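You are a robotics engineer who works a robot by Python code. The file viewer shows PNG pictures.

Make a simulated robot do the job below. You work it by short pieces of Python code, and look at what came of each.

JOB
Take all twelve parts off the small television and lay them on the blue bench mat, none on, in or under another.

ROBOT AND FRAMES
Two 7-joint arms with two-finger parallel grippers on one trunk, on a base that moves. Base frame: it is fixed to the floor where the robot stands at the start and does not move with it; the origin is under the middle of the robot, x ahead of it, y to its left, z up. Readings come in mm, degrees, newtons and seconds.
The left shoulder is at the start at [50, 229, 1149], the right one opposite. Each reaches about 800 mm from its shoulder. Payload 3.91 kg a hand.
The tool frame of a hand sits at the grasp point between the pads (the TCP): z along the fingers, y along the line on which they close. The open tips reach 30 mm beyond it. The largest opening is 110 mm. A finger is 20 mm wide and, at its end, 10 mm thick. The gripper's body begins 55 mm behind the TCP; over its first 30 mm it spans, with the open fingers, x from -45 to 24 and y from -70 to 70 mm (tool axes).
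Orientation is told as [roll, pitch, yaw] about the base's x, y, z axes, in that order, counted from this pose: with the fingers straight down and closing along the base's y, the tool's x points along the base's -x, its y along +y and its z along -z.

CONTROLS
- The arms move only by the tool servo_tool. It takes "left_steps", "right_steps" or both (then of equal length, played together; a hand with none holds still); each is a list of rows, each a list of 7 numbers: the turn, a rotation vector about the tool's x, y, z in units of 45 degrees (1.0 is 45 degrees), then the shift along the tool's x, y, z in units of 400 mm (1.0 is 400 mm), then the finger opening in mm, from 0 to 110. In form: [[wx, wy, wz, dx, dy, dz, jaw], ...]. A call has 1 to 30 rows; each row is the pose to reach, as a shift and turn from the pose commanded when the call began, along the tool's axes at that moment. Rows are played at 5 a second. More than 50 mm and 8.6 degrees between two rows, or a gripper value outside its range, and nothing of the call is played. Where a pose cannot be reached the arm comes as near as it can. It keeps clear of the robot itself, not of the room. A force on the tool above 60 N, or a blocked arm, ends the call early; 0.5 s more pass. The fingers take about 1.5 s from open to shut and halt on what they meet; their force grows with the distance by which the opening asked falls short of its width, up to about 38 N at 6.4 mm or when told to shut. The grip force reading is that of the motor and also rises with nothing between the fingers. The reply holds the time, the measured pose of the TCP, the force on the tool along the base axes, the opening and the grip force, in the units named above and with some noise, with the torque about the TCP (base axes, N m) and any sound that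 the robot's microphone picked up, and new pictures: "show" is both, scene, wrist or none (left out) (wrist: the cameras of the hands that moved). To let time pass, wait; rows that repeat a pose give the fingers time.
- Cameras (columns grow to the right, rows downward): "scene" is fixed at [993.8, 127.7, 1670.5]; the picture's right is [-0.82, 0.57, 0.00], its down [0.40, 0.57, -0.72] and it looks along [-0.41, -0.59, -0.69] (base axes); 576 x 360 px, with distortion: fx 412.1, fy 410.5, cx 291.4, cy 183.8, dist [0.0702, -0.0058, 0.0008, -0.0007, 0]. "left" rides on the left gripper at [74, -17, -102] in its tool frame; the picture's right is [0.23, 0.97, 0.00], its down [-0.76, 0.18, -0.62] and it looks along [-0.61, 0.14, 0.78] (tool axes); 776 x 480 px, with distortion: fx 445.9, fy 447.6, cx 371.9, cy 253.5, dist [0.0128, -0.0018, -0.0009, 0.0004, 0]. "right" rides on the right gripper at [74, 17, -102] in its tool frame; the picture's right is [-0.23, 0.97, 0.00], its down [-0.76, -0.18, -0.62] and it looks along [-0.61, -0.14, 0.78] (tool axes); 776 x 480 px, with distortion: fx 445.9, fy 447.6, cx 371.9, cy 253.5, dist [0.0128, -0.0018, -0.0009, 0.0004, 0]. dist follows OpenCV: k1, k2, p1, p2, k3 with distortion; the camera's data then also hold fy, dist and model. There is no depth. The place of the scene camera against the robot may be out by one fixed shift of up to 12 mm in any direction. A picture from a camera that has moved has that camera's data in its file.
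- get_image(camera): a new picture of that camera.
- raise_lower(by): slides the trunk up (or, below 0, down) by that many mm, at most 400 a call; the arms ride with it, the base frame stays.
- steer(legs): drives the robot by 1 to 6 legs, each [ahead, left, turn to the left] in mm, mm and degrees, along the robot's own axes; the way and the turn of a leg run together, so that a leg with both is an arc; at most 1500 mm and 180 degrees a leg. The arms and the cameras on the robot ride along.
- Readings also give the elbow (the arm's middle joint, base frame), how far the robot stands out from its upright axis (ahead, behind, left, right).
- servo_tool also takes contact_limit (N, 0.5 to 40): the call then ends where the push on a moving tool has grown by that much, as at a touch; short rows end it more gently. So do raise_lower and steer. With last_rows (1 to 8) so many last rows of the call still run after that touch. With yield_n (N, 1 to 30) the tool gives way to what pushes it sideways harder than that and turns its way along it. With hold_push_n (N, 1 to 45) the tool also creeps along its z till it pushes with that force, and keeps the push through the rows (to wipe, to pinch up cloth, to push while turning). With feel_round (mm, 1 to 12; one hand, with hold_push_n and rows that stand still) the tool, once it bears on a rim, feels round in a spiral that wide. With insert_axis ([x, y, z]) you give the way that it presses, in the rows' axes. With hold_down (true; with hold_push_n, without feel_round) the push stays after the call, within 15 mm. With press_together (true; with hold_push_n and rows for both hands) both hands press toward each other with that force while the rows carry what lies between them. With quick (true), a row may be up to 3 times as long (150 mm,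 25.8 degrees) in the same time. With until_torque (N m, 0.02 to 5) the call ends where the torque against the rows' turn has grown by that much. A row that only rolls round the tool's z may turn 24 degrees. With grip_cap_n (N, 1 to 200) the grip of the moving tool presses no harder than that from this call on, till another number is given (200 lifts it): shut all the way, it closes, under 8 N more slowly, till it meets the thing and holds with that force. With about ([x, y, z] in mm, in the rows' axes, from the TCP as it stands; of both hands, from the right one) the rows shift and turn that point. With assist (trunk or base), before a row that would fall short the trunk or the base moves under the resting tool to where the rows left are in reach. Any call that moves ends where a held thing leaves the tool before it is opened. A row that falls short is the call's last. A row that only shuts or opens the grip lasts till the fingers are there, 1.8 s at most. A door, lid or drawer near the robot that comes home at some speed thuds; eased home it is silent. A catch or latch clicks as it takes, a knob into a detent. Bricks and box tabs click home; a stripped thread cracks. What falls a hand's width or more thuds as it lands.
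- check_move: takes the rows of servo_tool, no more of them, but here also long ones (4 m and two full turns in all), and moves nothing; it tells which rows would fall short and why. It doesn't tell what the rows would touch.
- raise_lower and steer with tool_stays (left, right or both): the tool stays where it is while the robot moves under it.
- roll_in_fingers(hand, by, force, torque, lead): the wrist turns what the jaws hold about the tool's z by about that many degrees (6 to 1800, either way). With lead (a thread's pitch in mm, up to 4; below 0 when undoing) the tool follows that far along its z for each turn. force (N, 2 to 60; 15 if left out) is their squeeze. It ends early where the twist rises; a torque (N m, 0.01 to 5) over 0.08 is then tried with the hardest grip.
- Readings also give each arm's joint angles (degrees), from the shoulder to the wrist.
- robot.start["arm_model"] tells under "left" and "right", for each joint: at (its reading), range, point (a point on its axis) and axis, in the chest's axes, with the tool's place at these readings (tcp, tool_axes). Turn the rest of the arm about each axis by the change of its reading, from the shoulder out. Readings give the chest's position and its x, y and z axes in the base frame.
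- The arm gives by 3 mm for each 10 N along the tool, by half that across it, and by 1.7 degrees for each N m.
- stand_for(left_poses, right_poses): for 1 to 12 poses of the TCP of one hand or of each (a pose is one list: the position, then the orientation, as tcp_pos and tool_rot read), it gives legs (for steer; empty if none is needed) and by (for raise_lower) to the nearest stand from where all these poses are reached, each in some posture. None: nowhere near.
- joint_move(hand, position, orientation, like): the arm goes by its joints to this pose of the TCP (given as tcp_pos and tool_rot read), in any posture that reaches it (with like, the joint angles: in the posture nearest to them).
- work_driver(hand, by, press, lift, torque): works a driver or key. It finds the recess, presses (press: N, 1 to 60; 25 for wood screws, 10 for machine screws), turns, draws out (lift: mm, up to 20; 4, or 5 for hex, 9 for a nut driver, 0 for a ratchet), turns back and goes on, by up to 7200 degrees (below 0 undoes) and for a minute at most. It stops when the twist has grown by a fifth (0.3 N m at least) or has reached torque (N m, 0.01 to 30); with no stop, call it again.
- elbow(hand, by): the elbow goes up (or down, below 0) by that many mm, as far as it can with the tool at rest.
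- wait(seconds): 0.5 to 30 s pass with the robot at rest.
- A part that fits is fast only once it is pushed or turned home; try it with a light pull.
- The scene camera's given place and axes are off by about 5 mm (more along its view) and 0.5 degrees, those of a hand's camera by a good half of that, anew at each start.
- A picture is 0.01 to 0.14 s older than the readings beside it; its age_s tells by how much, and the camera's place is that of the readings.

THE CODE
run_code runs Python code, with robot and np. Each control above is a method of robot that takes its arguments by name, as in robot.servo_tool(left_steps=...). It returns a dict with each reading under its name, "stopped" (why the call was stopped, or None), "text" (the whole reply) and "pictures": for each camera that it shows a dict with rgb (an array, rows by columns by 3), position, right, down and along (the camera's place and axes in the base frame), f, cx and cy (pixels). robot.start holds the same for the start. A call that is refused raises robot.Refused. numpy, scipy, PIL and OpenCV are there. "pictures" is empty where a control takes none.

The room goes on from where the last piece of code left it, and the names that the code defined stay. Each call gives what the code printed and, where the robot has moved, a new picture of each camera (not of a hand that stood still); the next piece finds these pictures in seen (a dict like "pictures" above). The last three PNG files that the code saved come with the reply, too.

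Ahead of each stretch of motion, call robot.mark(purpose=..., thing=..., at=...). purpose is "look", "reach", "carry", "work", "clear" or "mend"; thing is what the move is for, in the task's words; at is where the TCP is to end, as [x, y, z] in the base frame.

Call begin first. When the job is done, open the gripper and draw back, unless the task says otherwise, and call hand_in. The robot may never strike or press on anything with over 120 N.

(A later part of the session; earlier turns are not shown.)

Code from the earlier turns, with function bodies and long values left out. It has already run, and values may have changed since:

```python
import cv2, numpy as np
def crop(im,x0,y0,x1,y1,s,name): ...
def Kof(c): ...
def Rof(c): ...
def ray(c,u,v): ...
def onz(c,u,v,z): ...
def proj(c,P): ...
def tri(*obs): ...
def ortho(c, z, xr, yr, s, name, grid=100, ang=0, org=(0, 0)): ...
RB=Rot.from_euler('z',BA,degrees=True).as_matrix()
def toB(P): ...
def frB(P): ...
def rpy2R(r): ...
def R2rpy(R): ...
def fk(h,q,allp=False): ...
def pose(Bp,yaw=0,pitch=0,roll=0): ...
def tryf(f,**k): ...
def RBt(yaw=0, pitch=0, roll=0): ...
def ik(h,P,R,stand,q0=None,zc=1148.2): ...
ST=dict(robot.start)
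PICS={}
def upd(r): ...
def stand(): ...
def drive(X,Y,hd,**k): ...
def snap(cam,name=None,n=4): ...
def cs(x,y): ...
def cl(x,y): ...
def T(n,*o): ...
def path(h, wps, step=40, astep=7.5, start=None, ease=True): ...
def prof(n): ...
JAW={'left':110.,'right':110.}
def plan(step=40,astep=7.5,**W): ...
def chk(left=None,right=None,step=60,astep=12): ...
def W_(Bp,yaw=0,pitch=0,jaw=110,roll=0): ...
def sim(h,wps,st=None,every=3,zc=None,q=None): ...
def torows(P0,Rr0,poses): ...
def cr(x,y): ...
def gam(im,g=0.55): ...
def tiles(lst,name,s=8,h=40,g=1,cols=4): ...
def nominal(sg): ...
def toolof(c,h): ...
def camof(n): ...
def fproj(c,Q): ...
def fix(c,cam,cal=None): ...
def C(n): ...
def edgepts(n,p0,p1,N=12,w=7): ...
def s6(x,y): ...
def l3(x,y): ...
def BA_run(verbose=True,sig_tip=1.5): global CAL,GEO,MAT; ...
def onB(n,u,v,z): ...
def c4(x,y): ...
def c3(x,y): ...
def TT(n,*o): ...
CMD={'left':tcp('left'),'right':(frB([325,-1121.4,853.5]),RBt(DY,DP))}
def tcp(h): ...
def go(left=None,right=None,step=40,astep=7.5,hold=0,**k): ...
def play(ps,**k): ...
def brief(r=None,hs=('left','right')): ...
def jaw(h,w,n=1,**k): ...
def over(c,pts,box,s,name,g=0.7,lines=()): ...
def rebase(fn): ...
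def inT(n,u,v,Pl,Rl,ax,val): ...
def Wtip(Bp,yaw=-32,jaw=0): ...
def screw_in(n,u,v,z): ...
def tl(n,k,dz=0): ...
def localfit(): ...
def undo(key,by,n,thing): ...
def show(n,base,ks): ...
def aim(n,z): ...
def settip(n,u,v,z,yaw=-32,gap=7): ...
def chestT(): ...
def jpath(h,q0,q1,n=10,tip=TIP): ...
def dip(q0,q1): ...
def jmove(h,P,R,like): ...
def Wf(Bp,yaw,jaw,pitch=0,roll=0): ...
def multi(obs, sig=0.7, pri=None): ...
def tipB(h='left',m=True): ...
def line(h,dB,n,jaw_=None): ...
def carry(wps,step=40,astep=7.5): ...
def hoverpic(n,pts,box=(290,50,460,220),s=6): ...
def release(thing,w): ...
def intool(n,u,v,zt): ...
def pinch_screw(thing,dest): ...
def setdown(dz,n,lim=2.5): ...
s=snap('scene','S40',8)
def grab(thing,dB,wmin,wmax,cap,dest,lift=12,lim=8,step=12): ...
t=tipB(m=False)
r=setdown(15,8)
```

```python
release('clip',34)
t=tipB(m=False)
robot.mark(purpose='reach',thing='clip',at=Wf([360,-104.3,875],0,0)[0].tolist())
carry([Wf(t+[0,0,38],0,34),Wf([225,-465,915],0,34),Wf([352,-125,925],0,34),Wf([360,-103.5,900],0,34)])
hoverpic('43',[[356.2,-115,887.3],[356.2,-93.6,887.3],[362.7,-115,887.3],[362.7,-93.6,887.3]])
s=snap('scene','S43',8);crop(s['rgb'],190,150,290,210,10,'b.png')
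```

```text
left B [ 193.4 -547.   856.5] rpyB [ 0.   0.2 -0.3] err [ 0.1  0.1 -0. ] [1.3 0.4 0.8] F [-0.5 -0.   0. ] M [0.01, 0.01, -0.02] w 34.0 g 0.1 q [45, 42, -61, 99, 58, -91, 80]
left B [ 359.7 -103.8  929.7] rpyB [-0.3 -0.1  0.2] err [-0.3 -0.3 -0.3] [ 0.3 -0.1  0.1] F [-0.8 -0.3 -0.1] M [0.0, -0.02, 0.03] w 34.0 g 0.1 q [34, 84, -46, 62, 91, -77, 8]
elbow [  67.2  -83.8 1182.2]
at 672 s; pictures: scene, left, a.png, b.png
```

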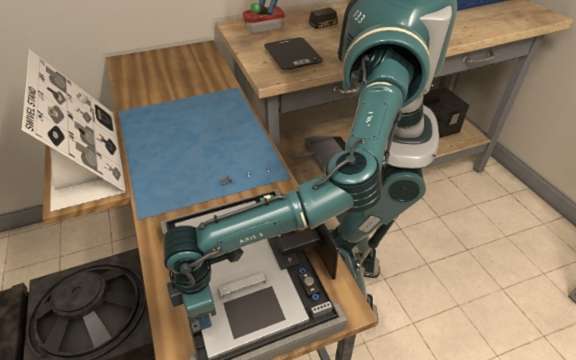

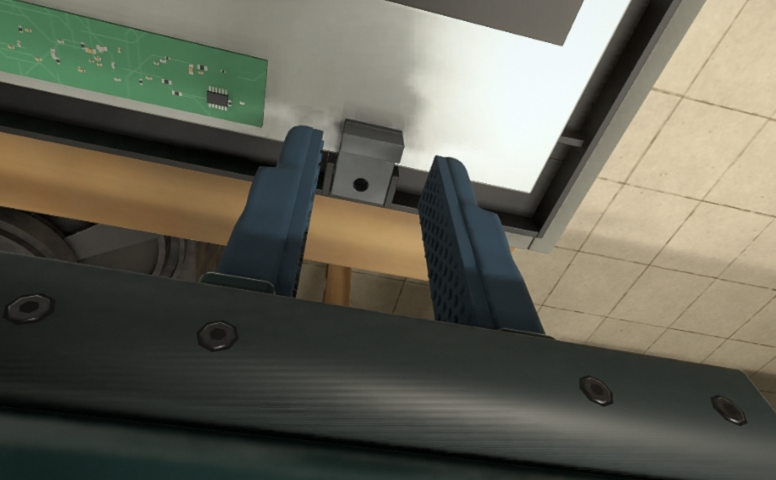

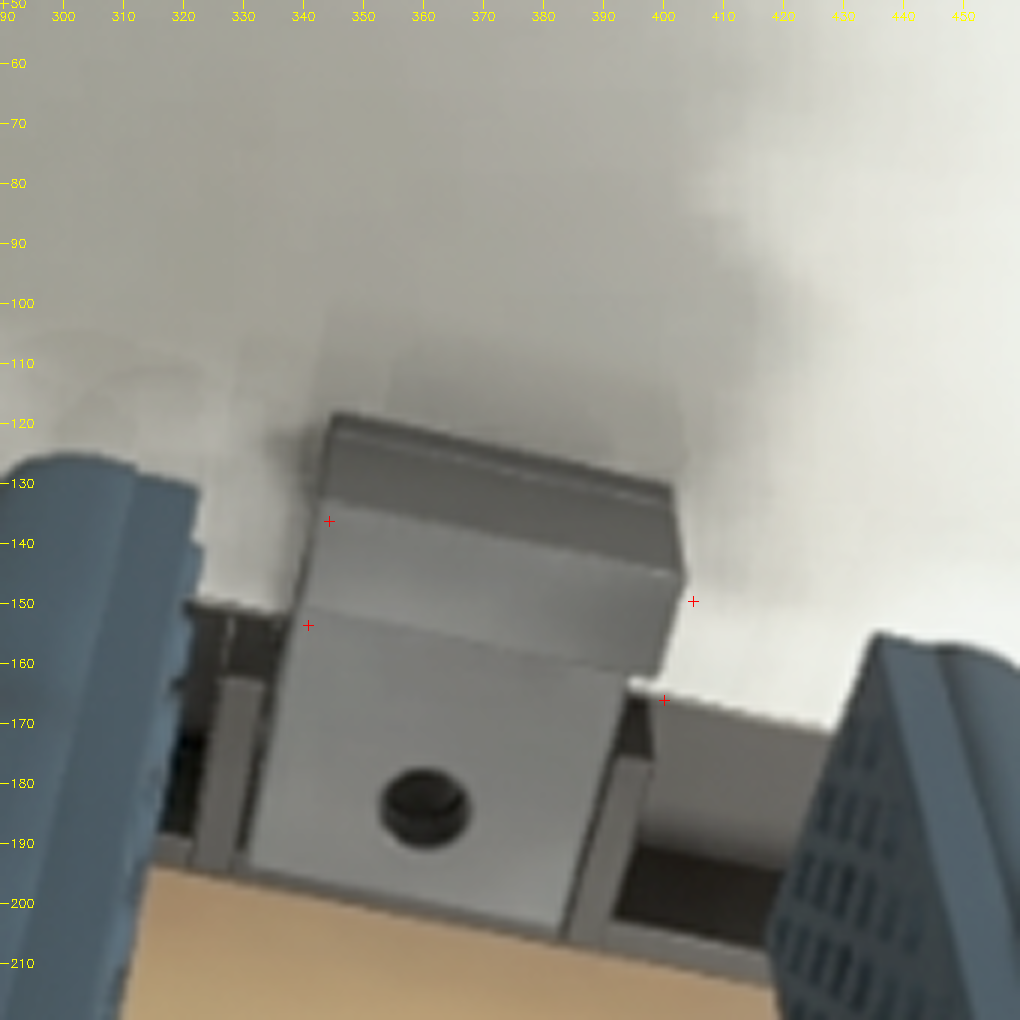

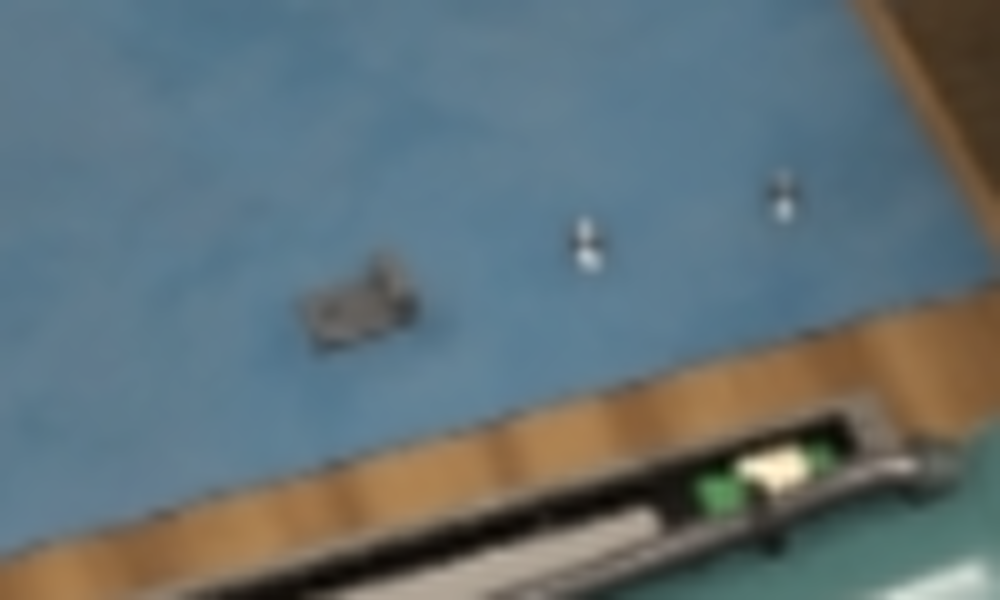

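```python
r=grab('clip',[-0.5,-0.8,-25],18,24,15,[193,-600])
assert not r['stopped']
t=tipB(m=False)
carry([Wf(t+[-5,-10,28],0,0),Wf([225,-490,912],0,0),Wf([195,-594,866],0,0),Wf([193,-600,834],0,0)],step=38)
r=setdown(13,7)
a=snap('left','L44',4);over(C('L44'),[],(250,20,500,270),4,'b.png')
# small parts, from the pictures at hand
print('key top',[onB('S',u,v,884) for u,v in[(310.6,307.6),(329,301),(332,306.5),(313.3,313.3)]])
tiles([(PICS['L30'],655,232),(PICS['L29'],612,258),(PICS['L14'],530,265),(PICS['L30'],722,160),(PICS['L15'],72,122),(PICS['L25'],668,215)],'a.png',5,45,0.6,3)
```

```text
left B [ 358.8 -104.3  905.6] rpyB [-0.1 -0.1  0.1] err [-0.7 -0.   0.6] [0.4 0.6 0.6] F [ 0.3 -0.2  0.2] M [-0.03, 0.01, -0.03] w 34.0 g 0.1 q [32, 82, -46, 60, 91, -74, 7]
left B [ 358.6 -104.3  905.5] rpyB [-0.1 -0.1  0.1] err [-0.9 -0.   0.5] [0.3 0.6 0.5] F [ 0.  -0.1  0. ] M [0.02, -0.01, 0.02] w 21.1 g 15.0 q [32, 82, -46, 60, 91, -74, 7]
left B [ 359.7 -103.8  917.3] rpyB [-0.3 -0.2  0.1] err [0.2 0.5 0.3] [0.7 0.2 1.1] F [ 0.2  0.7 -0.5] M [-0.01, -0.0, -0.02] w 21.1 g 14.9 q [33, 83, -46, 61, 91, -76, 7]
left B [ 194.6 -597.9  863.6] rpyB [-0.2 -0.2  0.2] err [ 1.6  2.1 -0.4] [ 1.9  1.5 -0.6] F [-0.6  0.1 -0.6] M [0.0, -0.01, 0.0] w 21.1 g 14.5 q [49, 33, -62, 92, 56, -93, 81]
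STOPPED stopped in row 6 (left hand): the force on the tool changed by as much as was asked; the commanded pose now lies on the row's line, as far along as the tool got
  > stopped in row 6 (left hand): the force on the tool changed by as much as was asked; the commanded pose now lies on the row's line, as far along as the tool got
left B [ 193.5 -599.6  856.2] rpyB [-0.1 -0.2  0.2] err [0. 0. 0.] [-0.2  0.  -0.9] F [-0.7  0.  -0.1] M [0.01, 0.02, 0.0] w 21.1 g 15.1 q [48, 33, -62, 91, 56, -92, 81]
tips [ 193.6 -599.6  826.2]
key top [array([151.8, -46.9, 884. ]), array([109.9, -46.5, 884. ]), array([109.5, -32.9, 884. ]), array([151.7, -33.2, 884. ])]
at 682 s; pictures: scene, left, b.png, a.png
```

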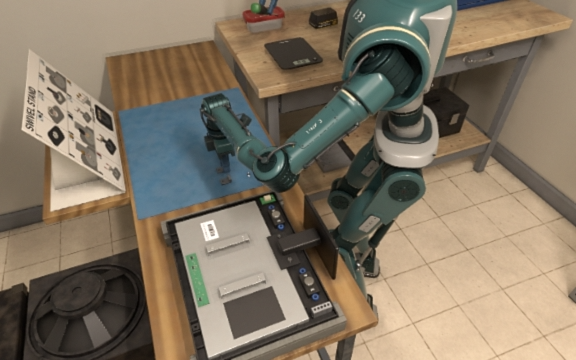

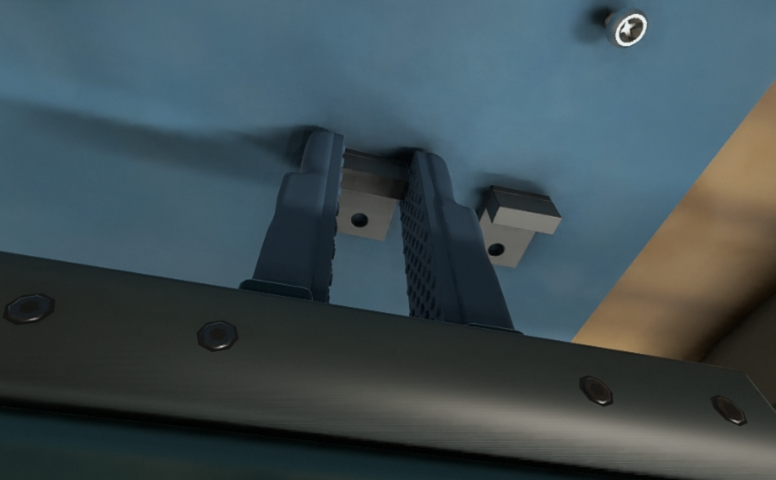

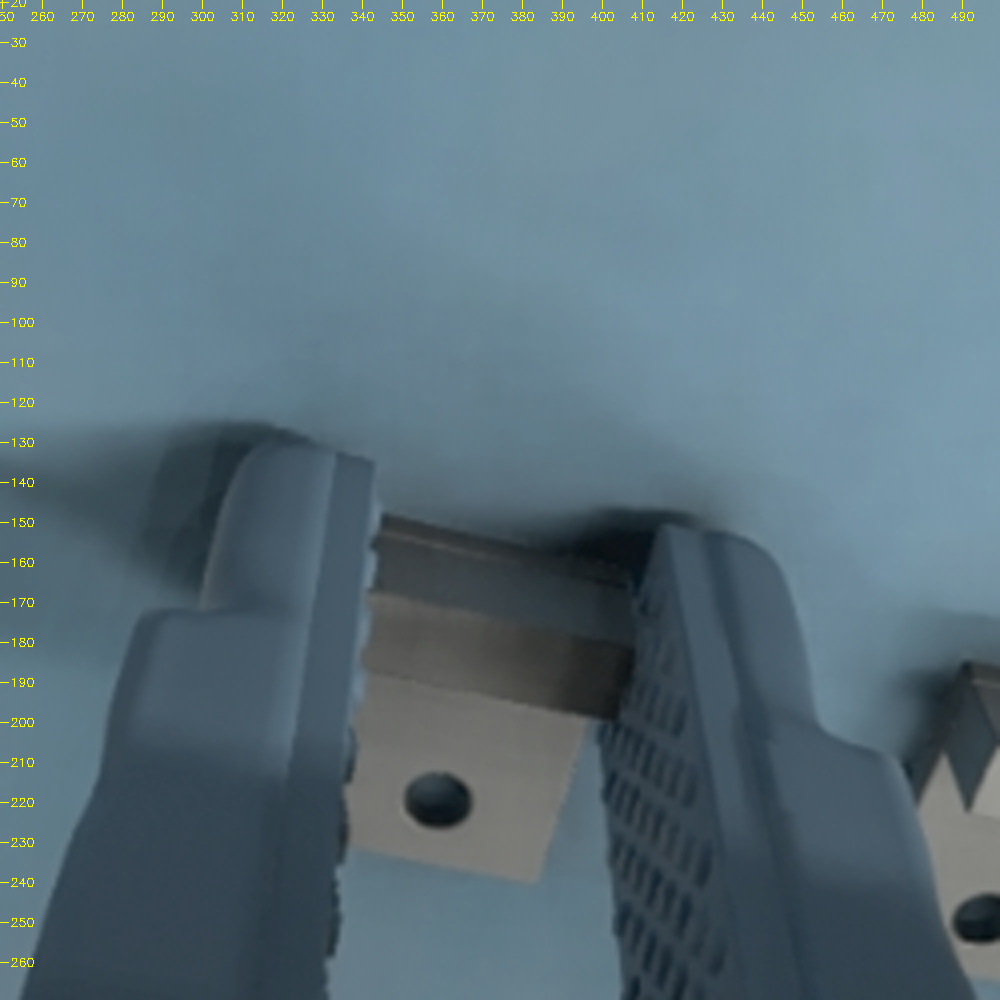

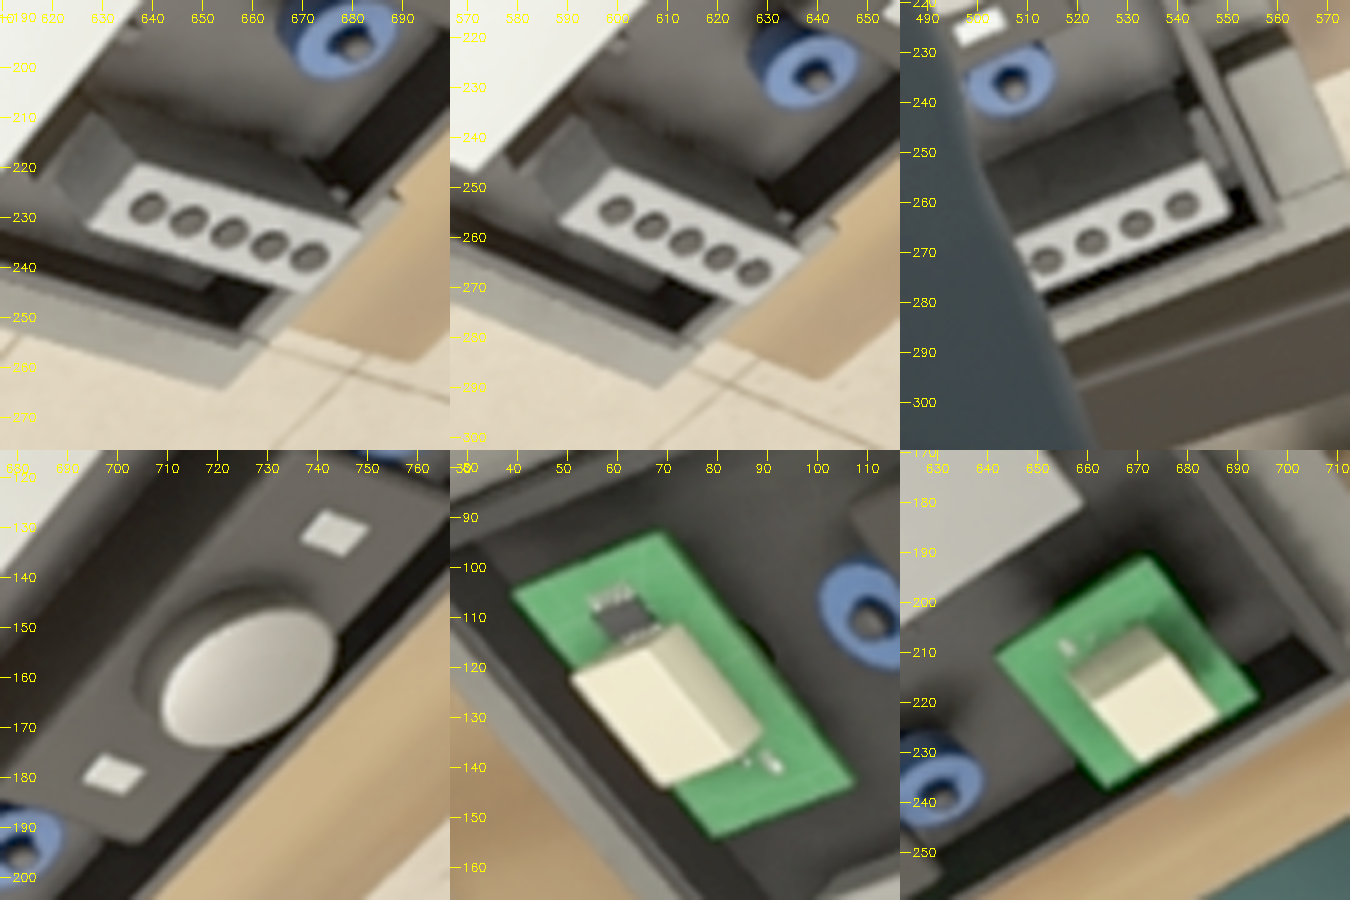

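```python
o,D=multi(dict(kFR=[('L30',636.5,219.5),('L29',598.7,246),('S',310.6,307.6)],kFL=[('L30',627,231.7),('L29',588.3,257),('S',313.3,313.3)],kNL=[('L30',671.5,245.3),('L29',626.3,273.7),('L14',551,262),('S',332,306.5)],kNR=[('L30',683,232.5),('L29',637.3,263),('L14',545.7,251.5),('S',329,301)],
cNR=[('L15',51,122),('L25',686.3,223),('L2',564.7,46.7)],cNL=[('L15',66,115.3),('L25',671,232.3),('L2',579.7,56)],cFL=[('L15',82,137.5),('L25',660.8,220.3),('L2',561,82)],cFR=[('L15',69.3,144),('L25',677,211),('L2',545,73.5)],
bNR=[('L15',39,105.3),('L25',694.3,219),('L2',563.3,20)],bFL=[('L15',107.7,143.3),('L25',641.5,210.5),('L2',552,97)]))
KEY=[o[k] for k in('kFR','kFL','kNL','kNR')];CON=[o[k] for k in('cNR','cNL','cFL','cFR')];cc=np.mean(CON,0);print(cc)
release('clip',34)
t=tipB(m=False)
robot.mark(purpose='reach',thing='green board',at=Wf([cc[0],cc[1],875],0,0)[0].tolist())
carry([Wf(t+[0,0,38],0,32),Wf([165,-500,905],0,26),Wf([135,-405,915],0,24),Wf([cc[0],cc[1],902],0,24)])
hoverpic('45',CON,(270,30,490,220),5)
```

```text
kFR [151.3 -48.7 879.7] [1.1 0.7 1.3]
kFL [149.8 -36.3 878.8] [1.1 0.7 1.3]
kNL [107.8 -36.3 878.4] [0.7 0.6 0.9]
kNR [108.2 -49.  878.2] [0.7 0.6 0.9]
cNR [ 121.2 -391.1  880.6] [0.5 0.8 1.1]
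cNL [ 121.1 -379.6  879.9] [0.5 0.8 1.1]
cFL [ 136.9 -379.6  880.1] [0.6 0.8 1.2]
cFR [ 137.3 -391.3  880.6] [0.5 0.8 1.1]
bNR [ 111.  -397.2  871.9] [0.5 0.8 1.2]
bFL [ 147.5 -373.8  871.1] [0.5 0.8 1.1]
cost 9.1 {'L14': array([ 0.3, -0.4, -0.4]), 'L15': array([-0.3, -1.3,  0.6]), 'L2': array([-0.1,  0. ,  0. ]), 'L25': array([ 0.5,  1. , -0.6]), 'L29': array([ 0.1,  0.1, -0.1]), 'L30': array([-0.4,  0.2,  0.6]), 'S': array([ 0. ,  0.1, -0. ])}
[ 129.1 -385.4  880.3]
left B [ 193.5 -599.5  856.1] rpyB [-0.1 -0.2  0.2] err [ 0.1  0.1 -0.1] [-0.2  0.2 -1. ] F [ 0.2  0.6 -0.1] M [-0.0, 0.01, 0.01] w 34.2 g 0.1 q [48, 33, -62, 91, 56, -92, 81]
left B [ 127.8 -384.1  932.2] rpyB [ 0.1 -0.3  0. ] err [-1.2  1.3  0.2] [-0.3 -0.2 -0.5] F [-0.4  0.2  0.3] M [0.02, 0.04, 0.0] w 24.4 g 0.0 q [31, 80, -49, 133, 71, -83, 83]
elbow [  72.   -94.1 1166.4]
at 685 s; pictures: scene, left, a.png
```

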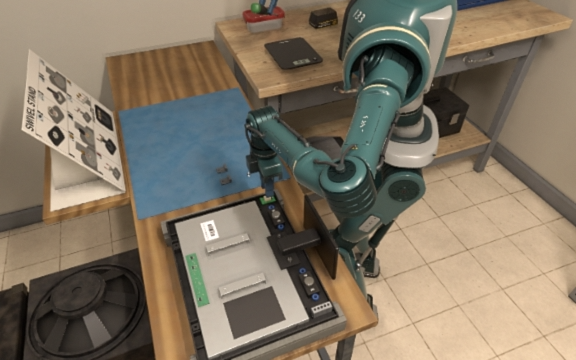

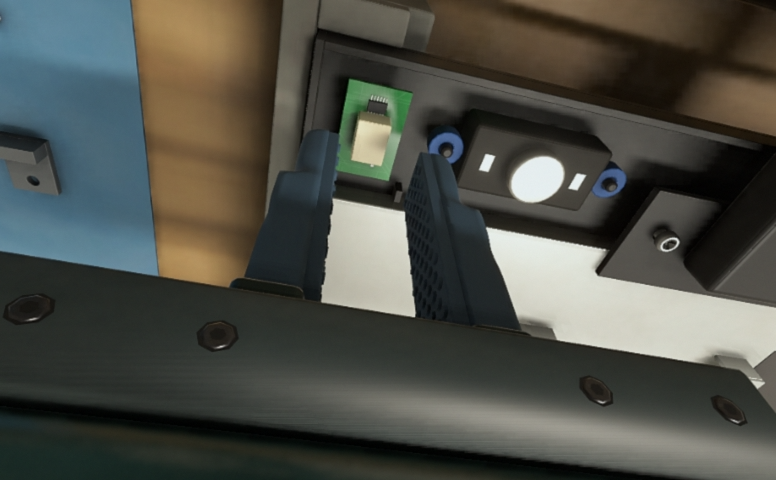

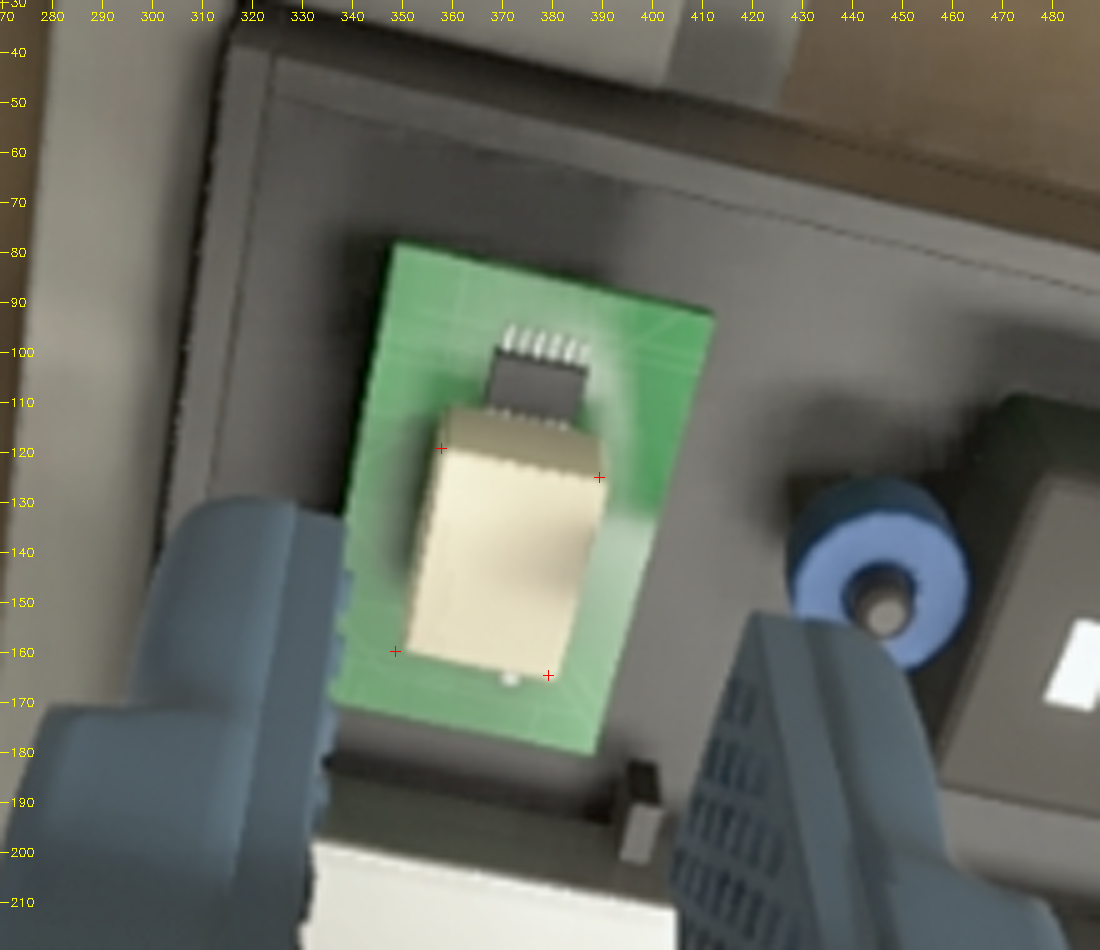

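```python
JAW['left']=18
r=grab('green board',[1,-1,-28],8,14,25,[165,-665],lift=21,lim=18)
a=snap('left','L46',4);over(C('L46'),[],(270,30,490,240),5,'a.png')
```

```text
left B [ 130.4 -385.7  903.4] rpyB [ 0.2 -0.2  0. ] err [ 0.3  0.7 -0.6] [0.1 0.1 1.5] F [ 0.1  0.6 -0.3] M [0.03, 0.02, 0.02] w 18.6 g 0.0 q [28, 77, -52, 130, 66, -81, 82]
left B [ 130.3 -386.3  904.8] rpyB [ 0.3 -0.3  0.3] err [0.2 0.1 0.8] [-0.   0.5  1.6] F [ 0.8  2.8 -0.1] M [0.04, -0.02, 0.04] w 10.9 g 23.0 q [28, 77, -52, 130, 66, -81, 82]
  > heard: pop
left B [ 129.8 -386.9  925.8] rpyB [ 0.2 -0.2  0.1] err [-0.3 -0.5  0.8] [ 0.8 -0.5  0.2] F [ 0.8 -0.2 -0.4] M [0.0, 0.0, 0.03] w 10.9 g 22.7 q [30, 79, -50, 132, 70, -83, 83]
at 688 s; pictures: scene, left, a.png
```

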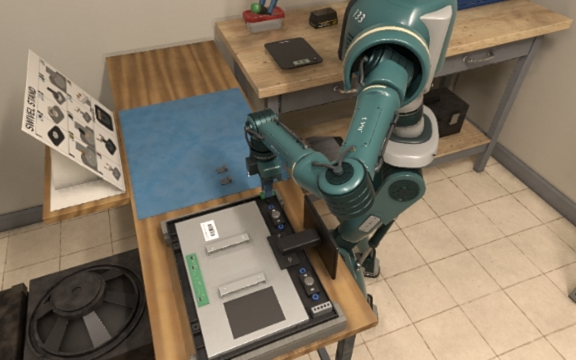

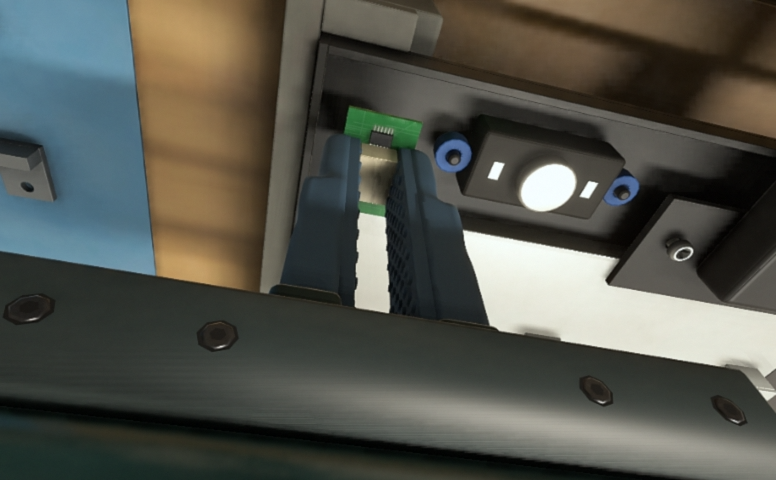

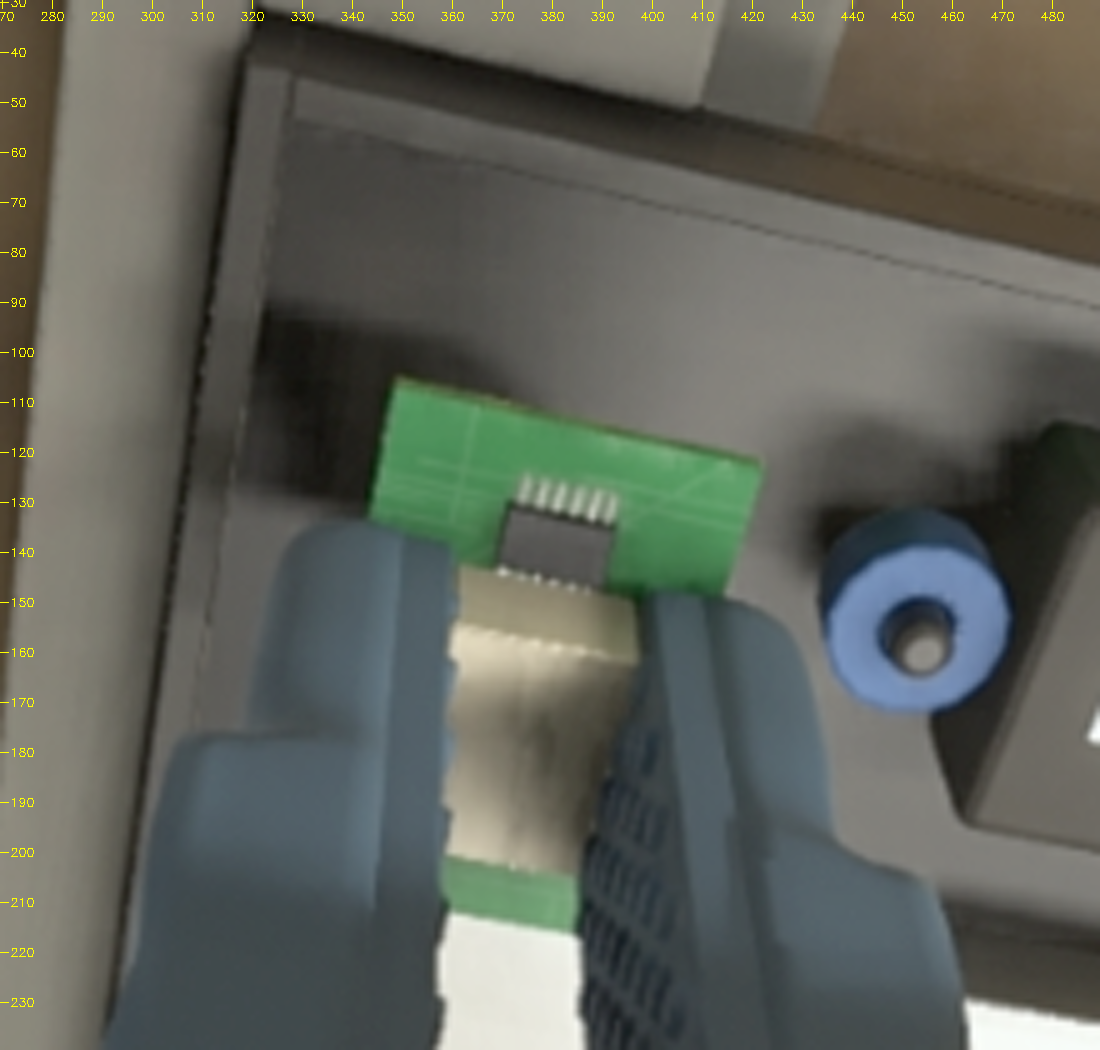

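```python
t=tipB(m=False)
carry([Wf(t+[2,-15,16],0,0),Wf([145,-520,905],0,0),Wf([163,-655,868],0,0),Wf([165,-665,842],0,0)],step=36)
r=setdown(20,9)
a=snap('left','L47',4);over(C('L47'),[],(250,20,500,270),4,'a.png')
```

```text
left B [ 164.2 -665.9  872.3] rpyB [ 0.3 -0.3  0.1] err [-0.8 -0.9  0.3] [-1.  -2.5 -1.2] F [ 0.5 -0.3 -1.1] M [0.03, -0.0, 0.02] w 10.9 g 22.7 q [52, 21, -63, 85, 54, -96, 85]
STOPPED stopped in row 9 (left hand): the force on the tool changed by as much as was asked; the commanded pose now lies on the row's line, as far along as the tool got
  > stopped in row 9 (left hand): the force on the tool changed by as much as was asked; the commanded pose now lies on the row's line, as far along as the tool got
left B [ 164.5 -665.9  855.6] rpyB [ 0.2 -0.3  0.1] err [0. 0. 0.] [ 0.9  0.3 -0.7] F [-0.2 -0.   0.8] M [0.02, -0.01, 0.02] w 10.9 g 23.1 q [52, 21, -65, 84, 54, -93, 85]
tips [ 164.6 -665.7  825.6]
at 693 s; pictures: scene, left, a.png
```

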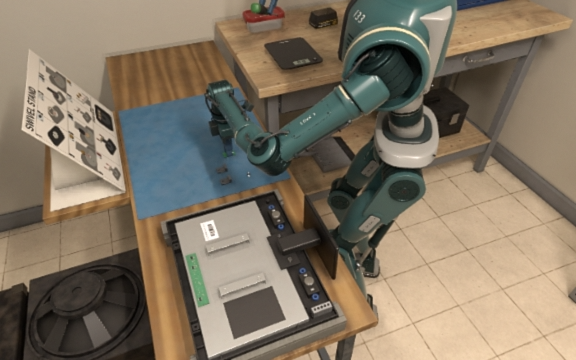

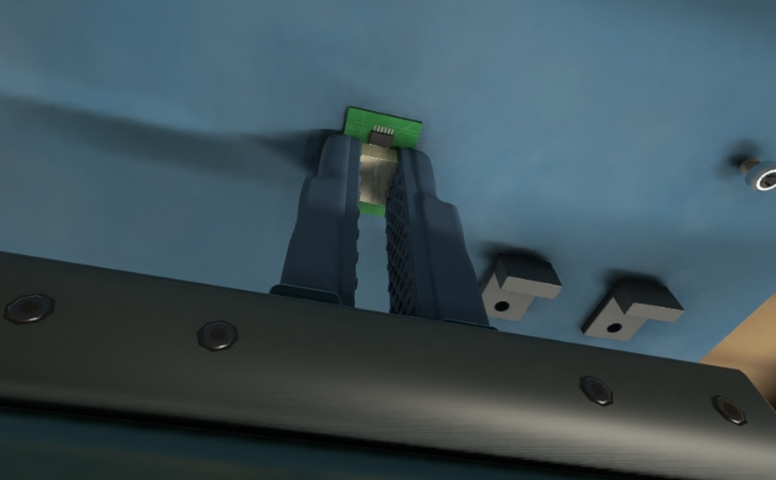

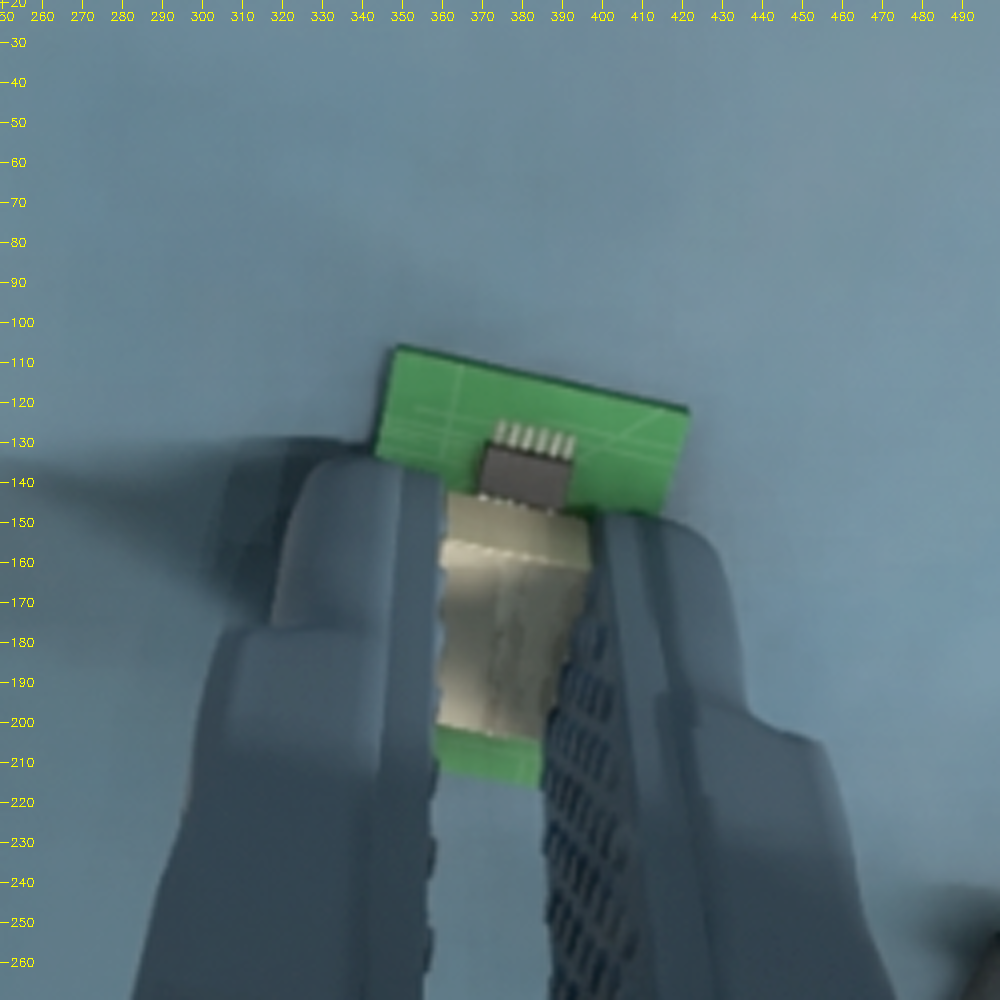

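```python
release('green board',22)
t=tipB(m=False);kc=np.mean(KEY,0);print(kc)
w=[Wf(t+[0,0,38],0,22),Wf([175,-500,915],0,22),Wf([170,-220,935],0,22),Wf([135,-58,925],0,22),Wf([kc[0],kc[1],902],0,22)]
back=[Wf([135,-58,925],0,22),Wf([170,-220,935],0,22),Wf([150,-500,915],0,22),Wf([90,-665,840],0,22)]
r=chk(left=w+back)
if 'short' not in r['text']:
    robot.mark(purpose='reach',thing='key strip',at=Wf([kc[0],kc[1],872],0,0)[0].tolist())
    carry(w);hoverpic('48',KEY,(270,30,490,240),5)
```

```text
left B [ 164.5 -665.7  855.4] rpyB [ 0.3 -0.2  0.1] err [ 0.1  0.2 -0.2] [ 0.9  0.5 -0.8] F [0.1 0.2 0.1] M [-0.02, -0.0, 0.0] w 22.2 g 0.1 q [52, 21, -65, 84, 54, -93, 85]
[129.3 -42.6 878.8]
24 every row is in reach
left B [134.4 -41.3 930.8] rpyB [-0.2  0.3  0.1] err [ 5.1  1.3 -1.2] [ 4.6  1.2 -0.6] F [ 0.3 -0.4  0. ] M [0.01, 0.02, -0.02] w 22.2 g 0.1 q [40, 124, -91, 106, 111, -43, 4]
elbow [ -75.4  -45.8 1335.1]
at 698 s; pictures: scene, left, a.png
```

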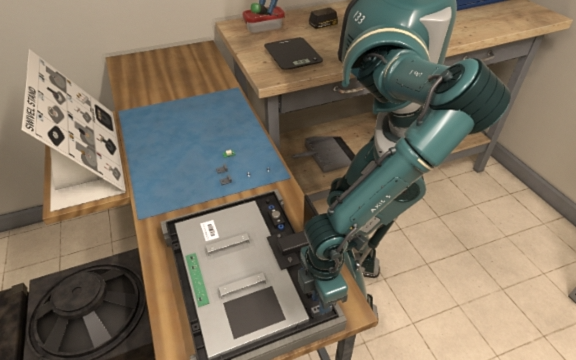

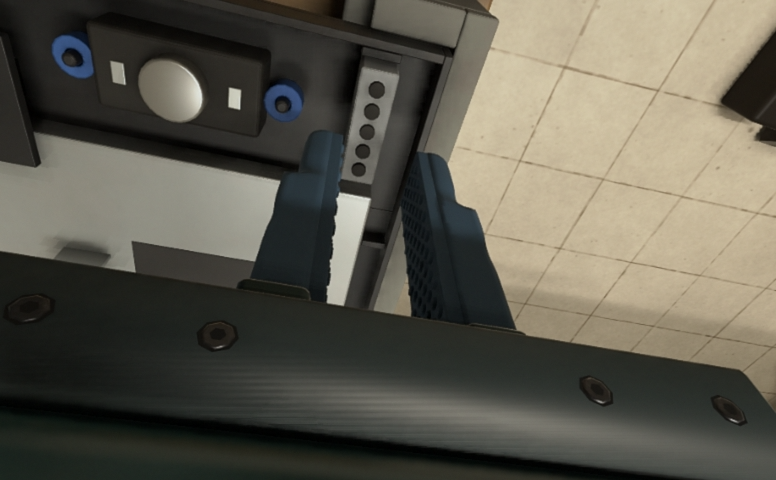

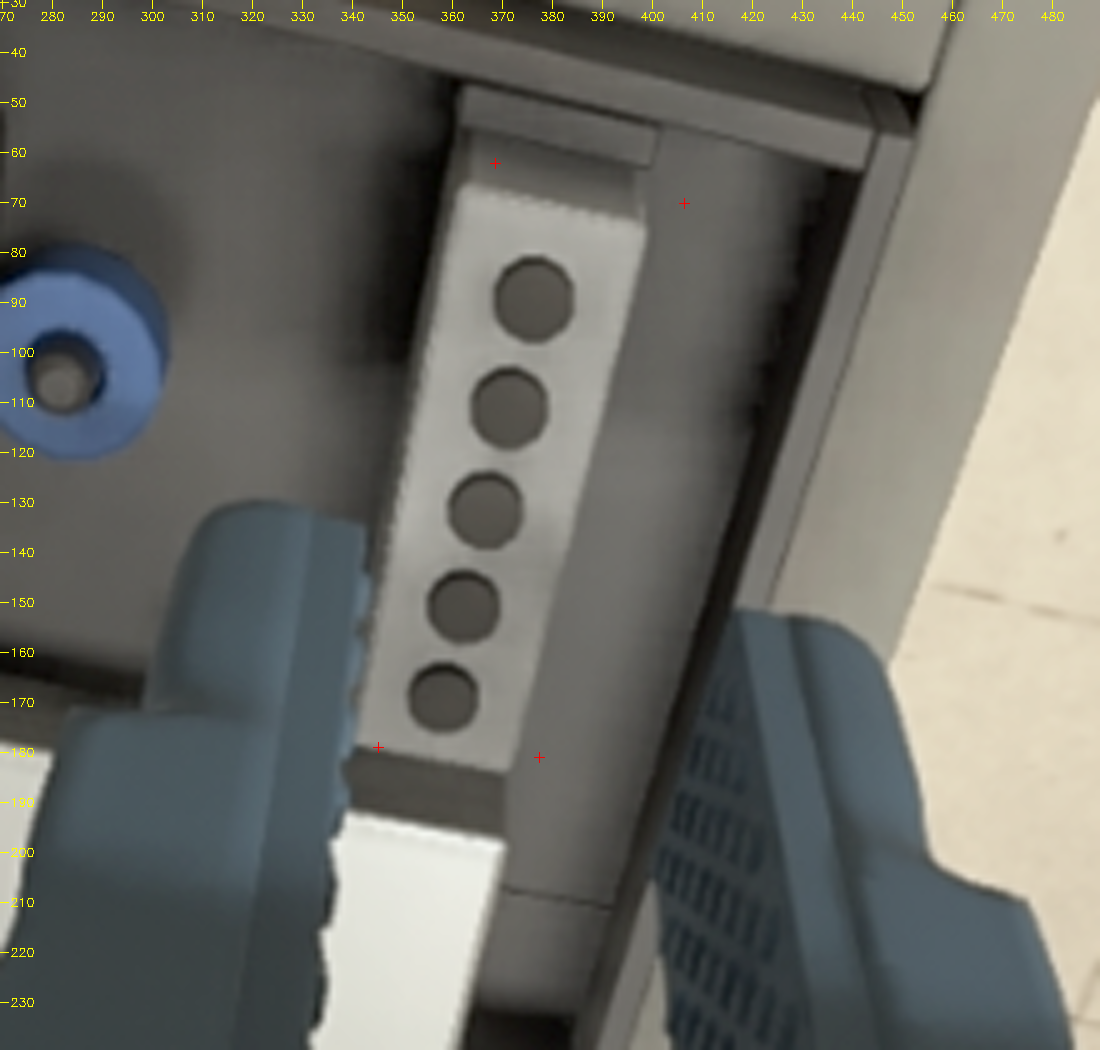

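```python
hoverpic('49',KEY,(270,30,490,240),5);brief(None,('left',))
print(intool('49',367,131.5,52),onB('L49',367,131.5,878.8))
```

```text
elbow [ -75.4  -45.8 1335.1]
left B [134.4 -41.3 930.8] rpyB [-0.2  0.3  0.1] err [ 5.1  1.3 -1.2] [ 4.6  1.2 -0.6] F [ 0.3 -0.4  0. ] M [0.01, 0.02, -0.02] w 22.2 g 0.1 q [40, 124, -91, 106, 111, -43, 4]
[ 3. -3. 52.] [131.1 -44.5 878.8]
at 698 s; pictures: a.png
```

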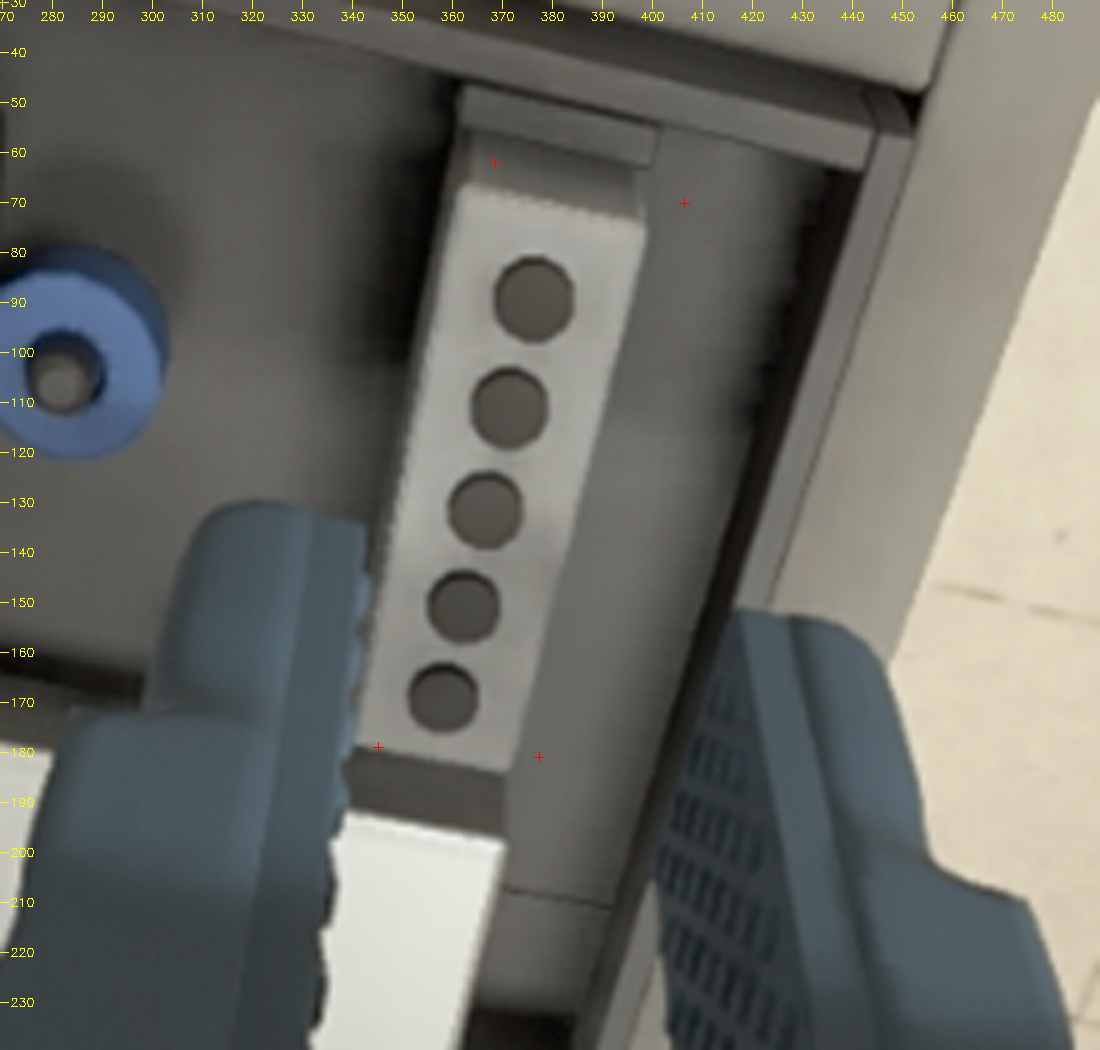

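```python
t=tipB(m=False);t1=t+[-0.5,-2.4,-17]
go(left=[Wf(t1,0,19)],step=12)
a=snap('left','L50',4)
g=a['rgb'].astype(float).mean(2);q=proj(C('L50'),frB([131.1,-44.5,878.8]));print(q)
over(C('L50'),[frB([131.1,-44.5,878.8])],(270,30,490,240),5,'a.png')
off=toB(toolof(a,'left')[0])[1]+44.5;print('off',off)
r=play(line('left',[0,-np.clip(off,-1.5,1.5),-14],5),contact_limit=3)
a=snap('left','L51',4);over(C('L51'),[],(270,60,490,270),5,'b.png')
```

```text
left B [131.8 -43.7 913.4] rpyB [-0.2  0.4  0. ] err [ 3.   1.3 -1.6] [ 4.4  1.1 -2.4] F [-0.7  0.7  0.3] M [-0.03, 0.03, -0.02] w 18.9 g 0.1 q [40, 122, -93, 106, 110, -40, 5]
[371.9 161.7]
off 0.7642555676175462
left B [131.9 -45.2 899.1] rpyB [-0.2  0.3  0. ] err [ 3.2  0.6 -1.9] [ 3.7 -0.1 -0.8] F [-0.   0.5  0. ] M [-0.01, -0.0, 0.01] w 18.9 g 0.0 q [39, 120, -94, 105, 109, -38, 6]
at 700 s; pictures: scene, left, a.png, b.png
```

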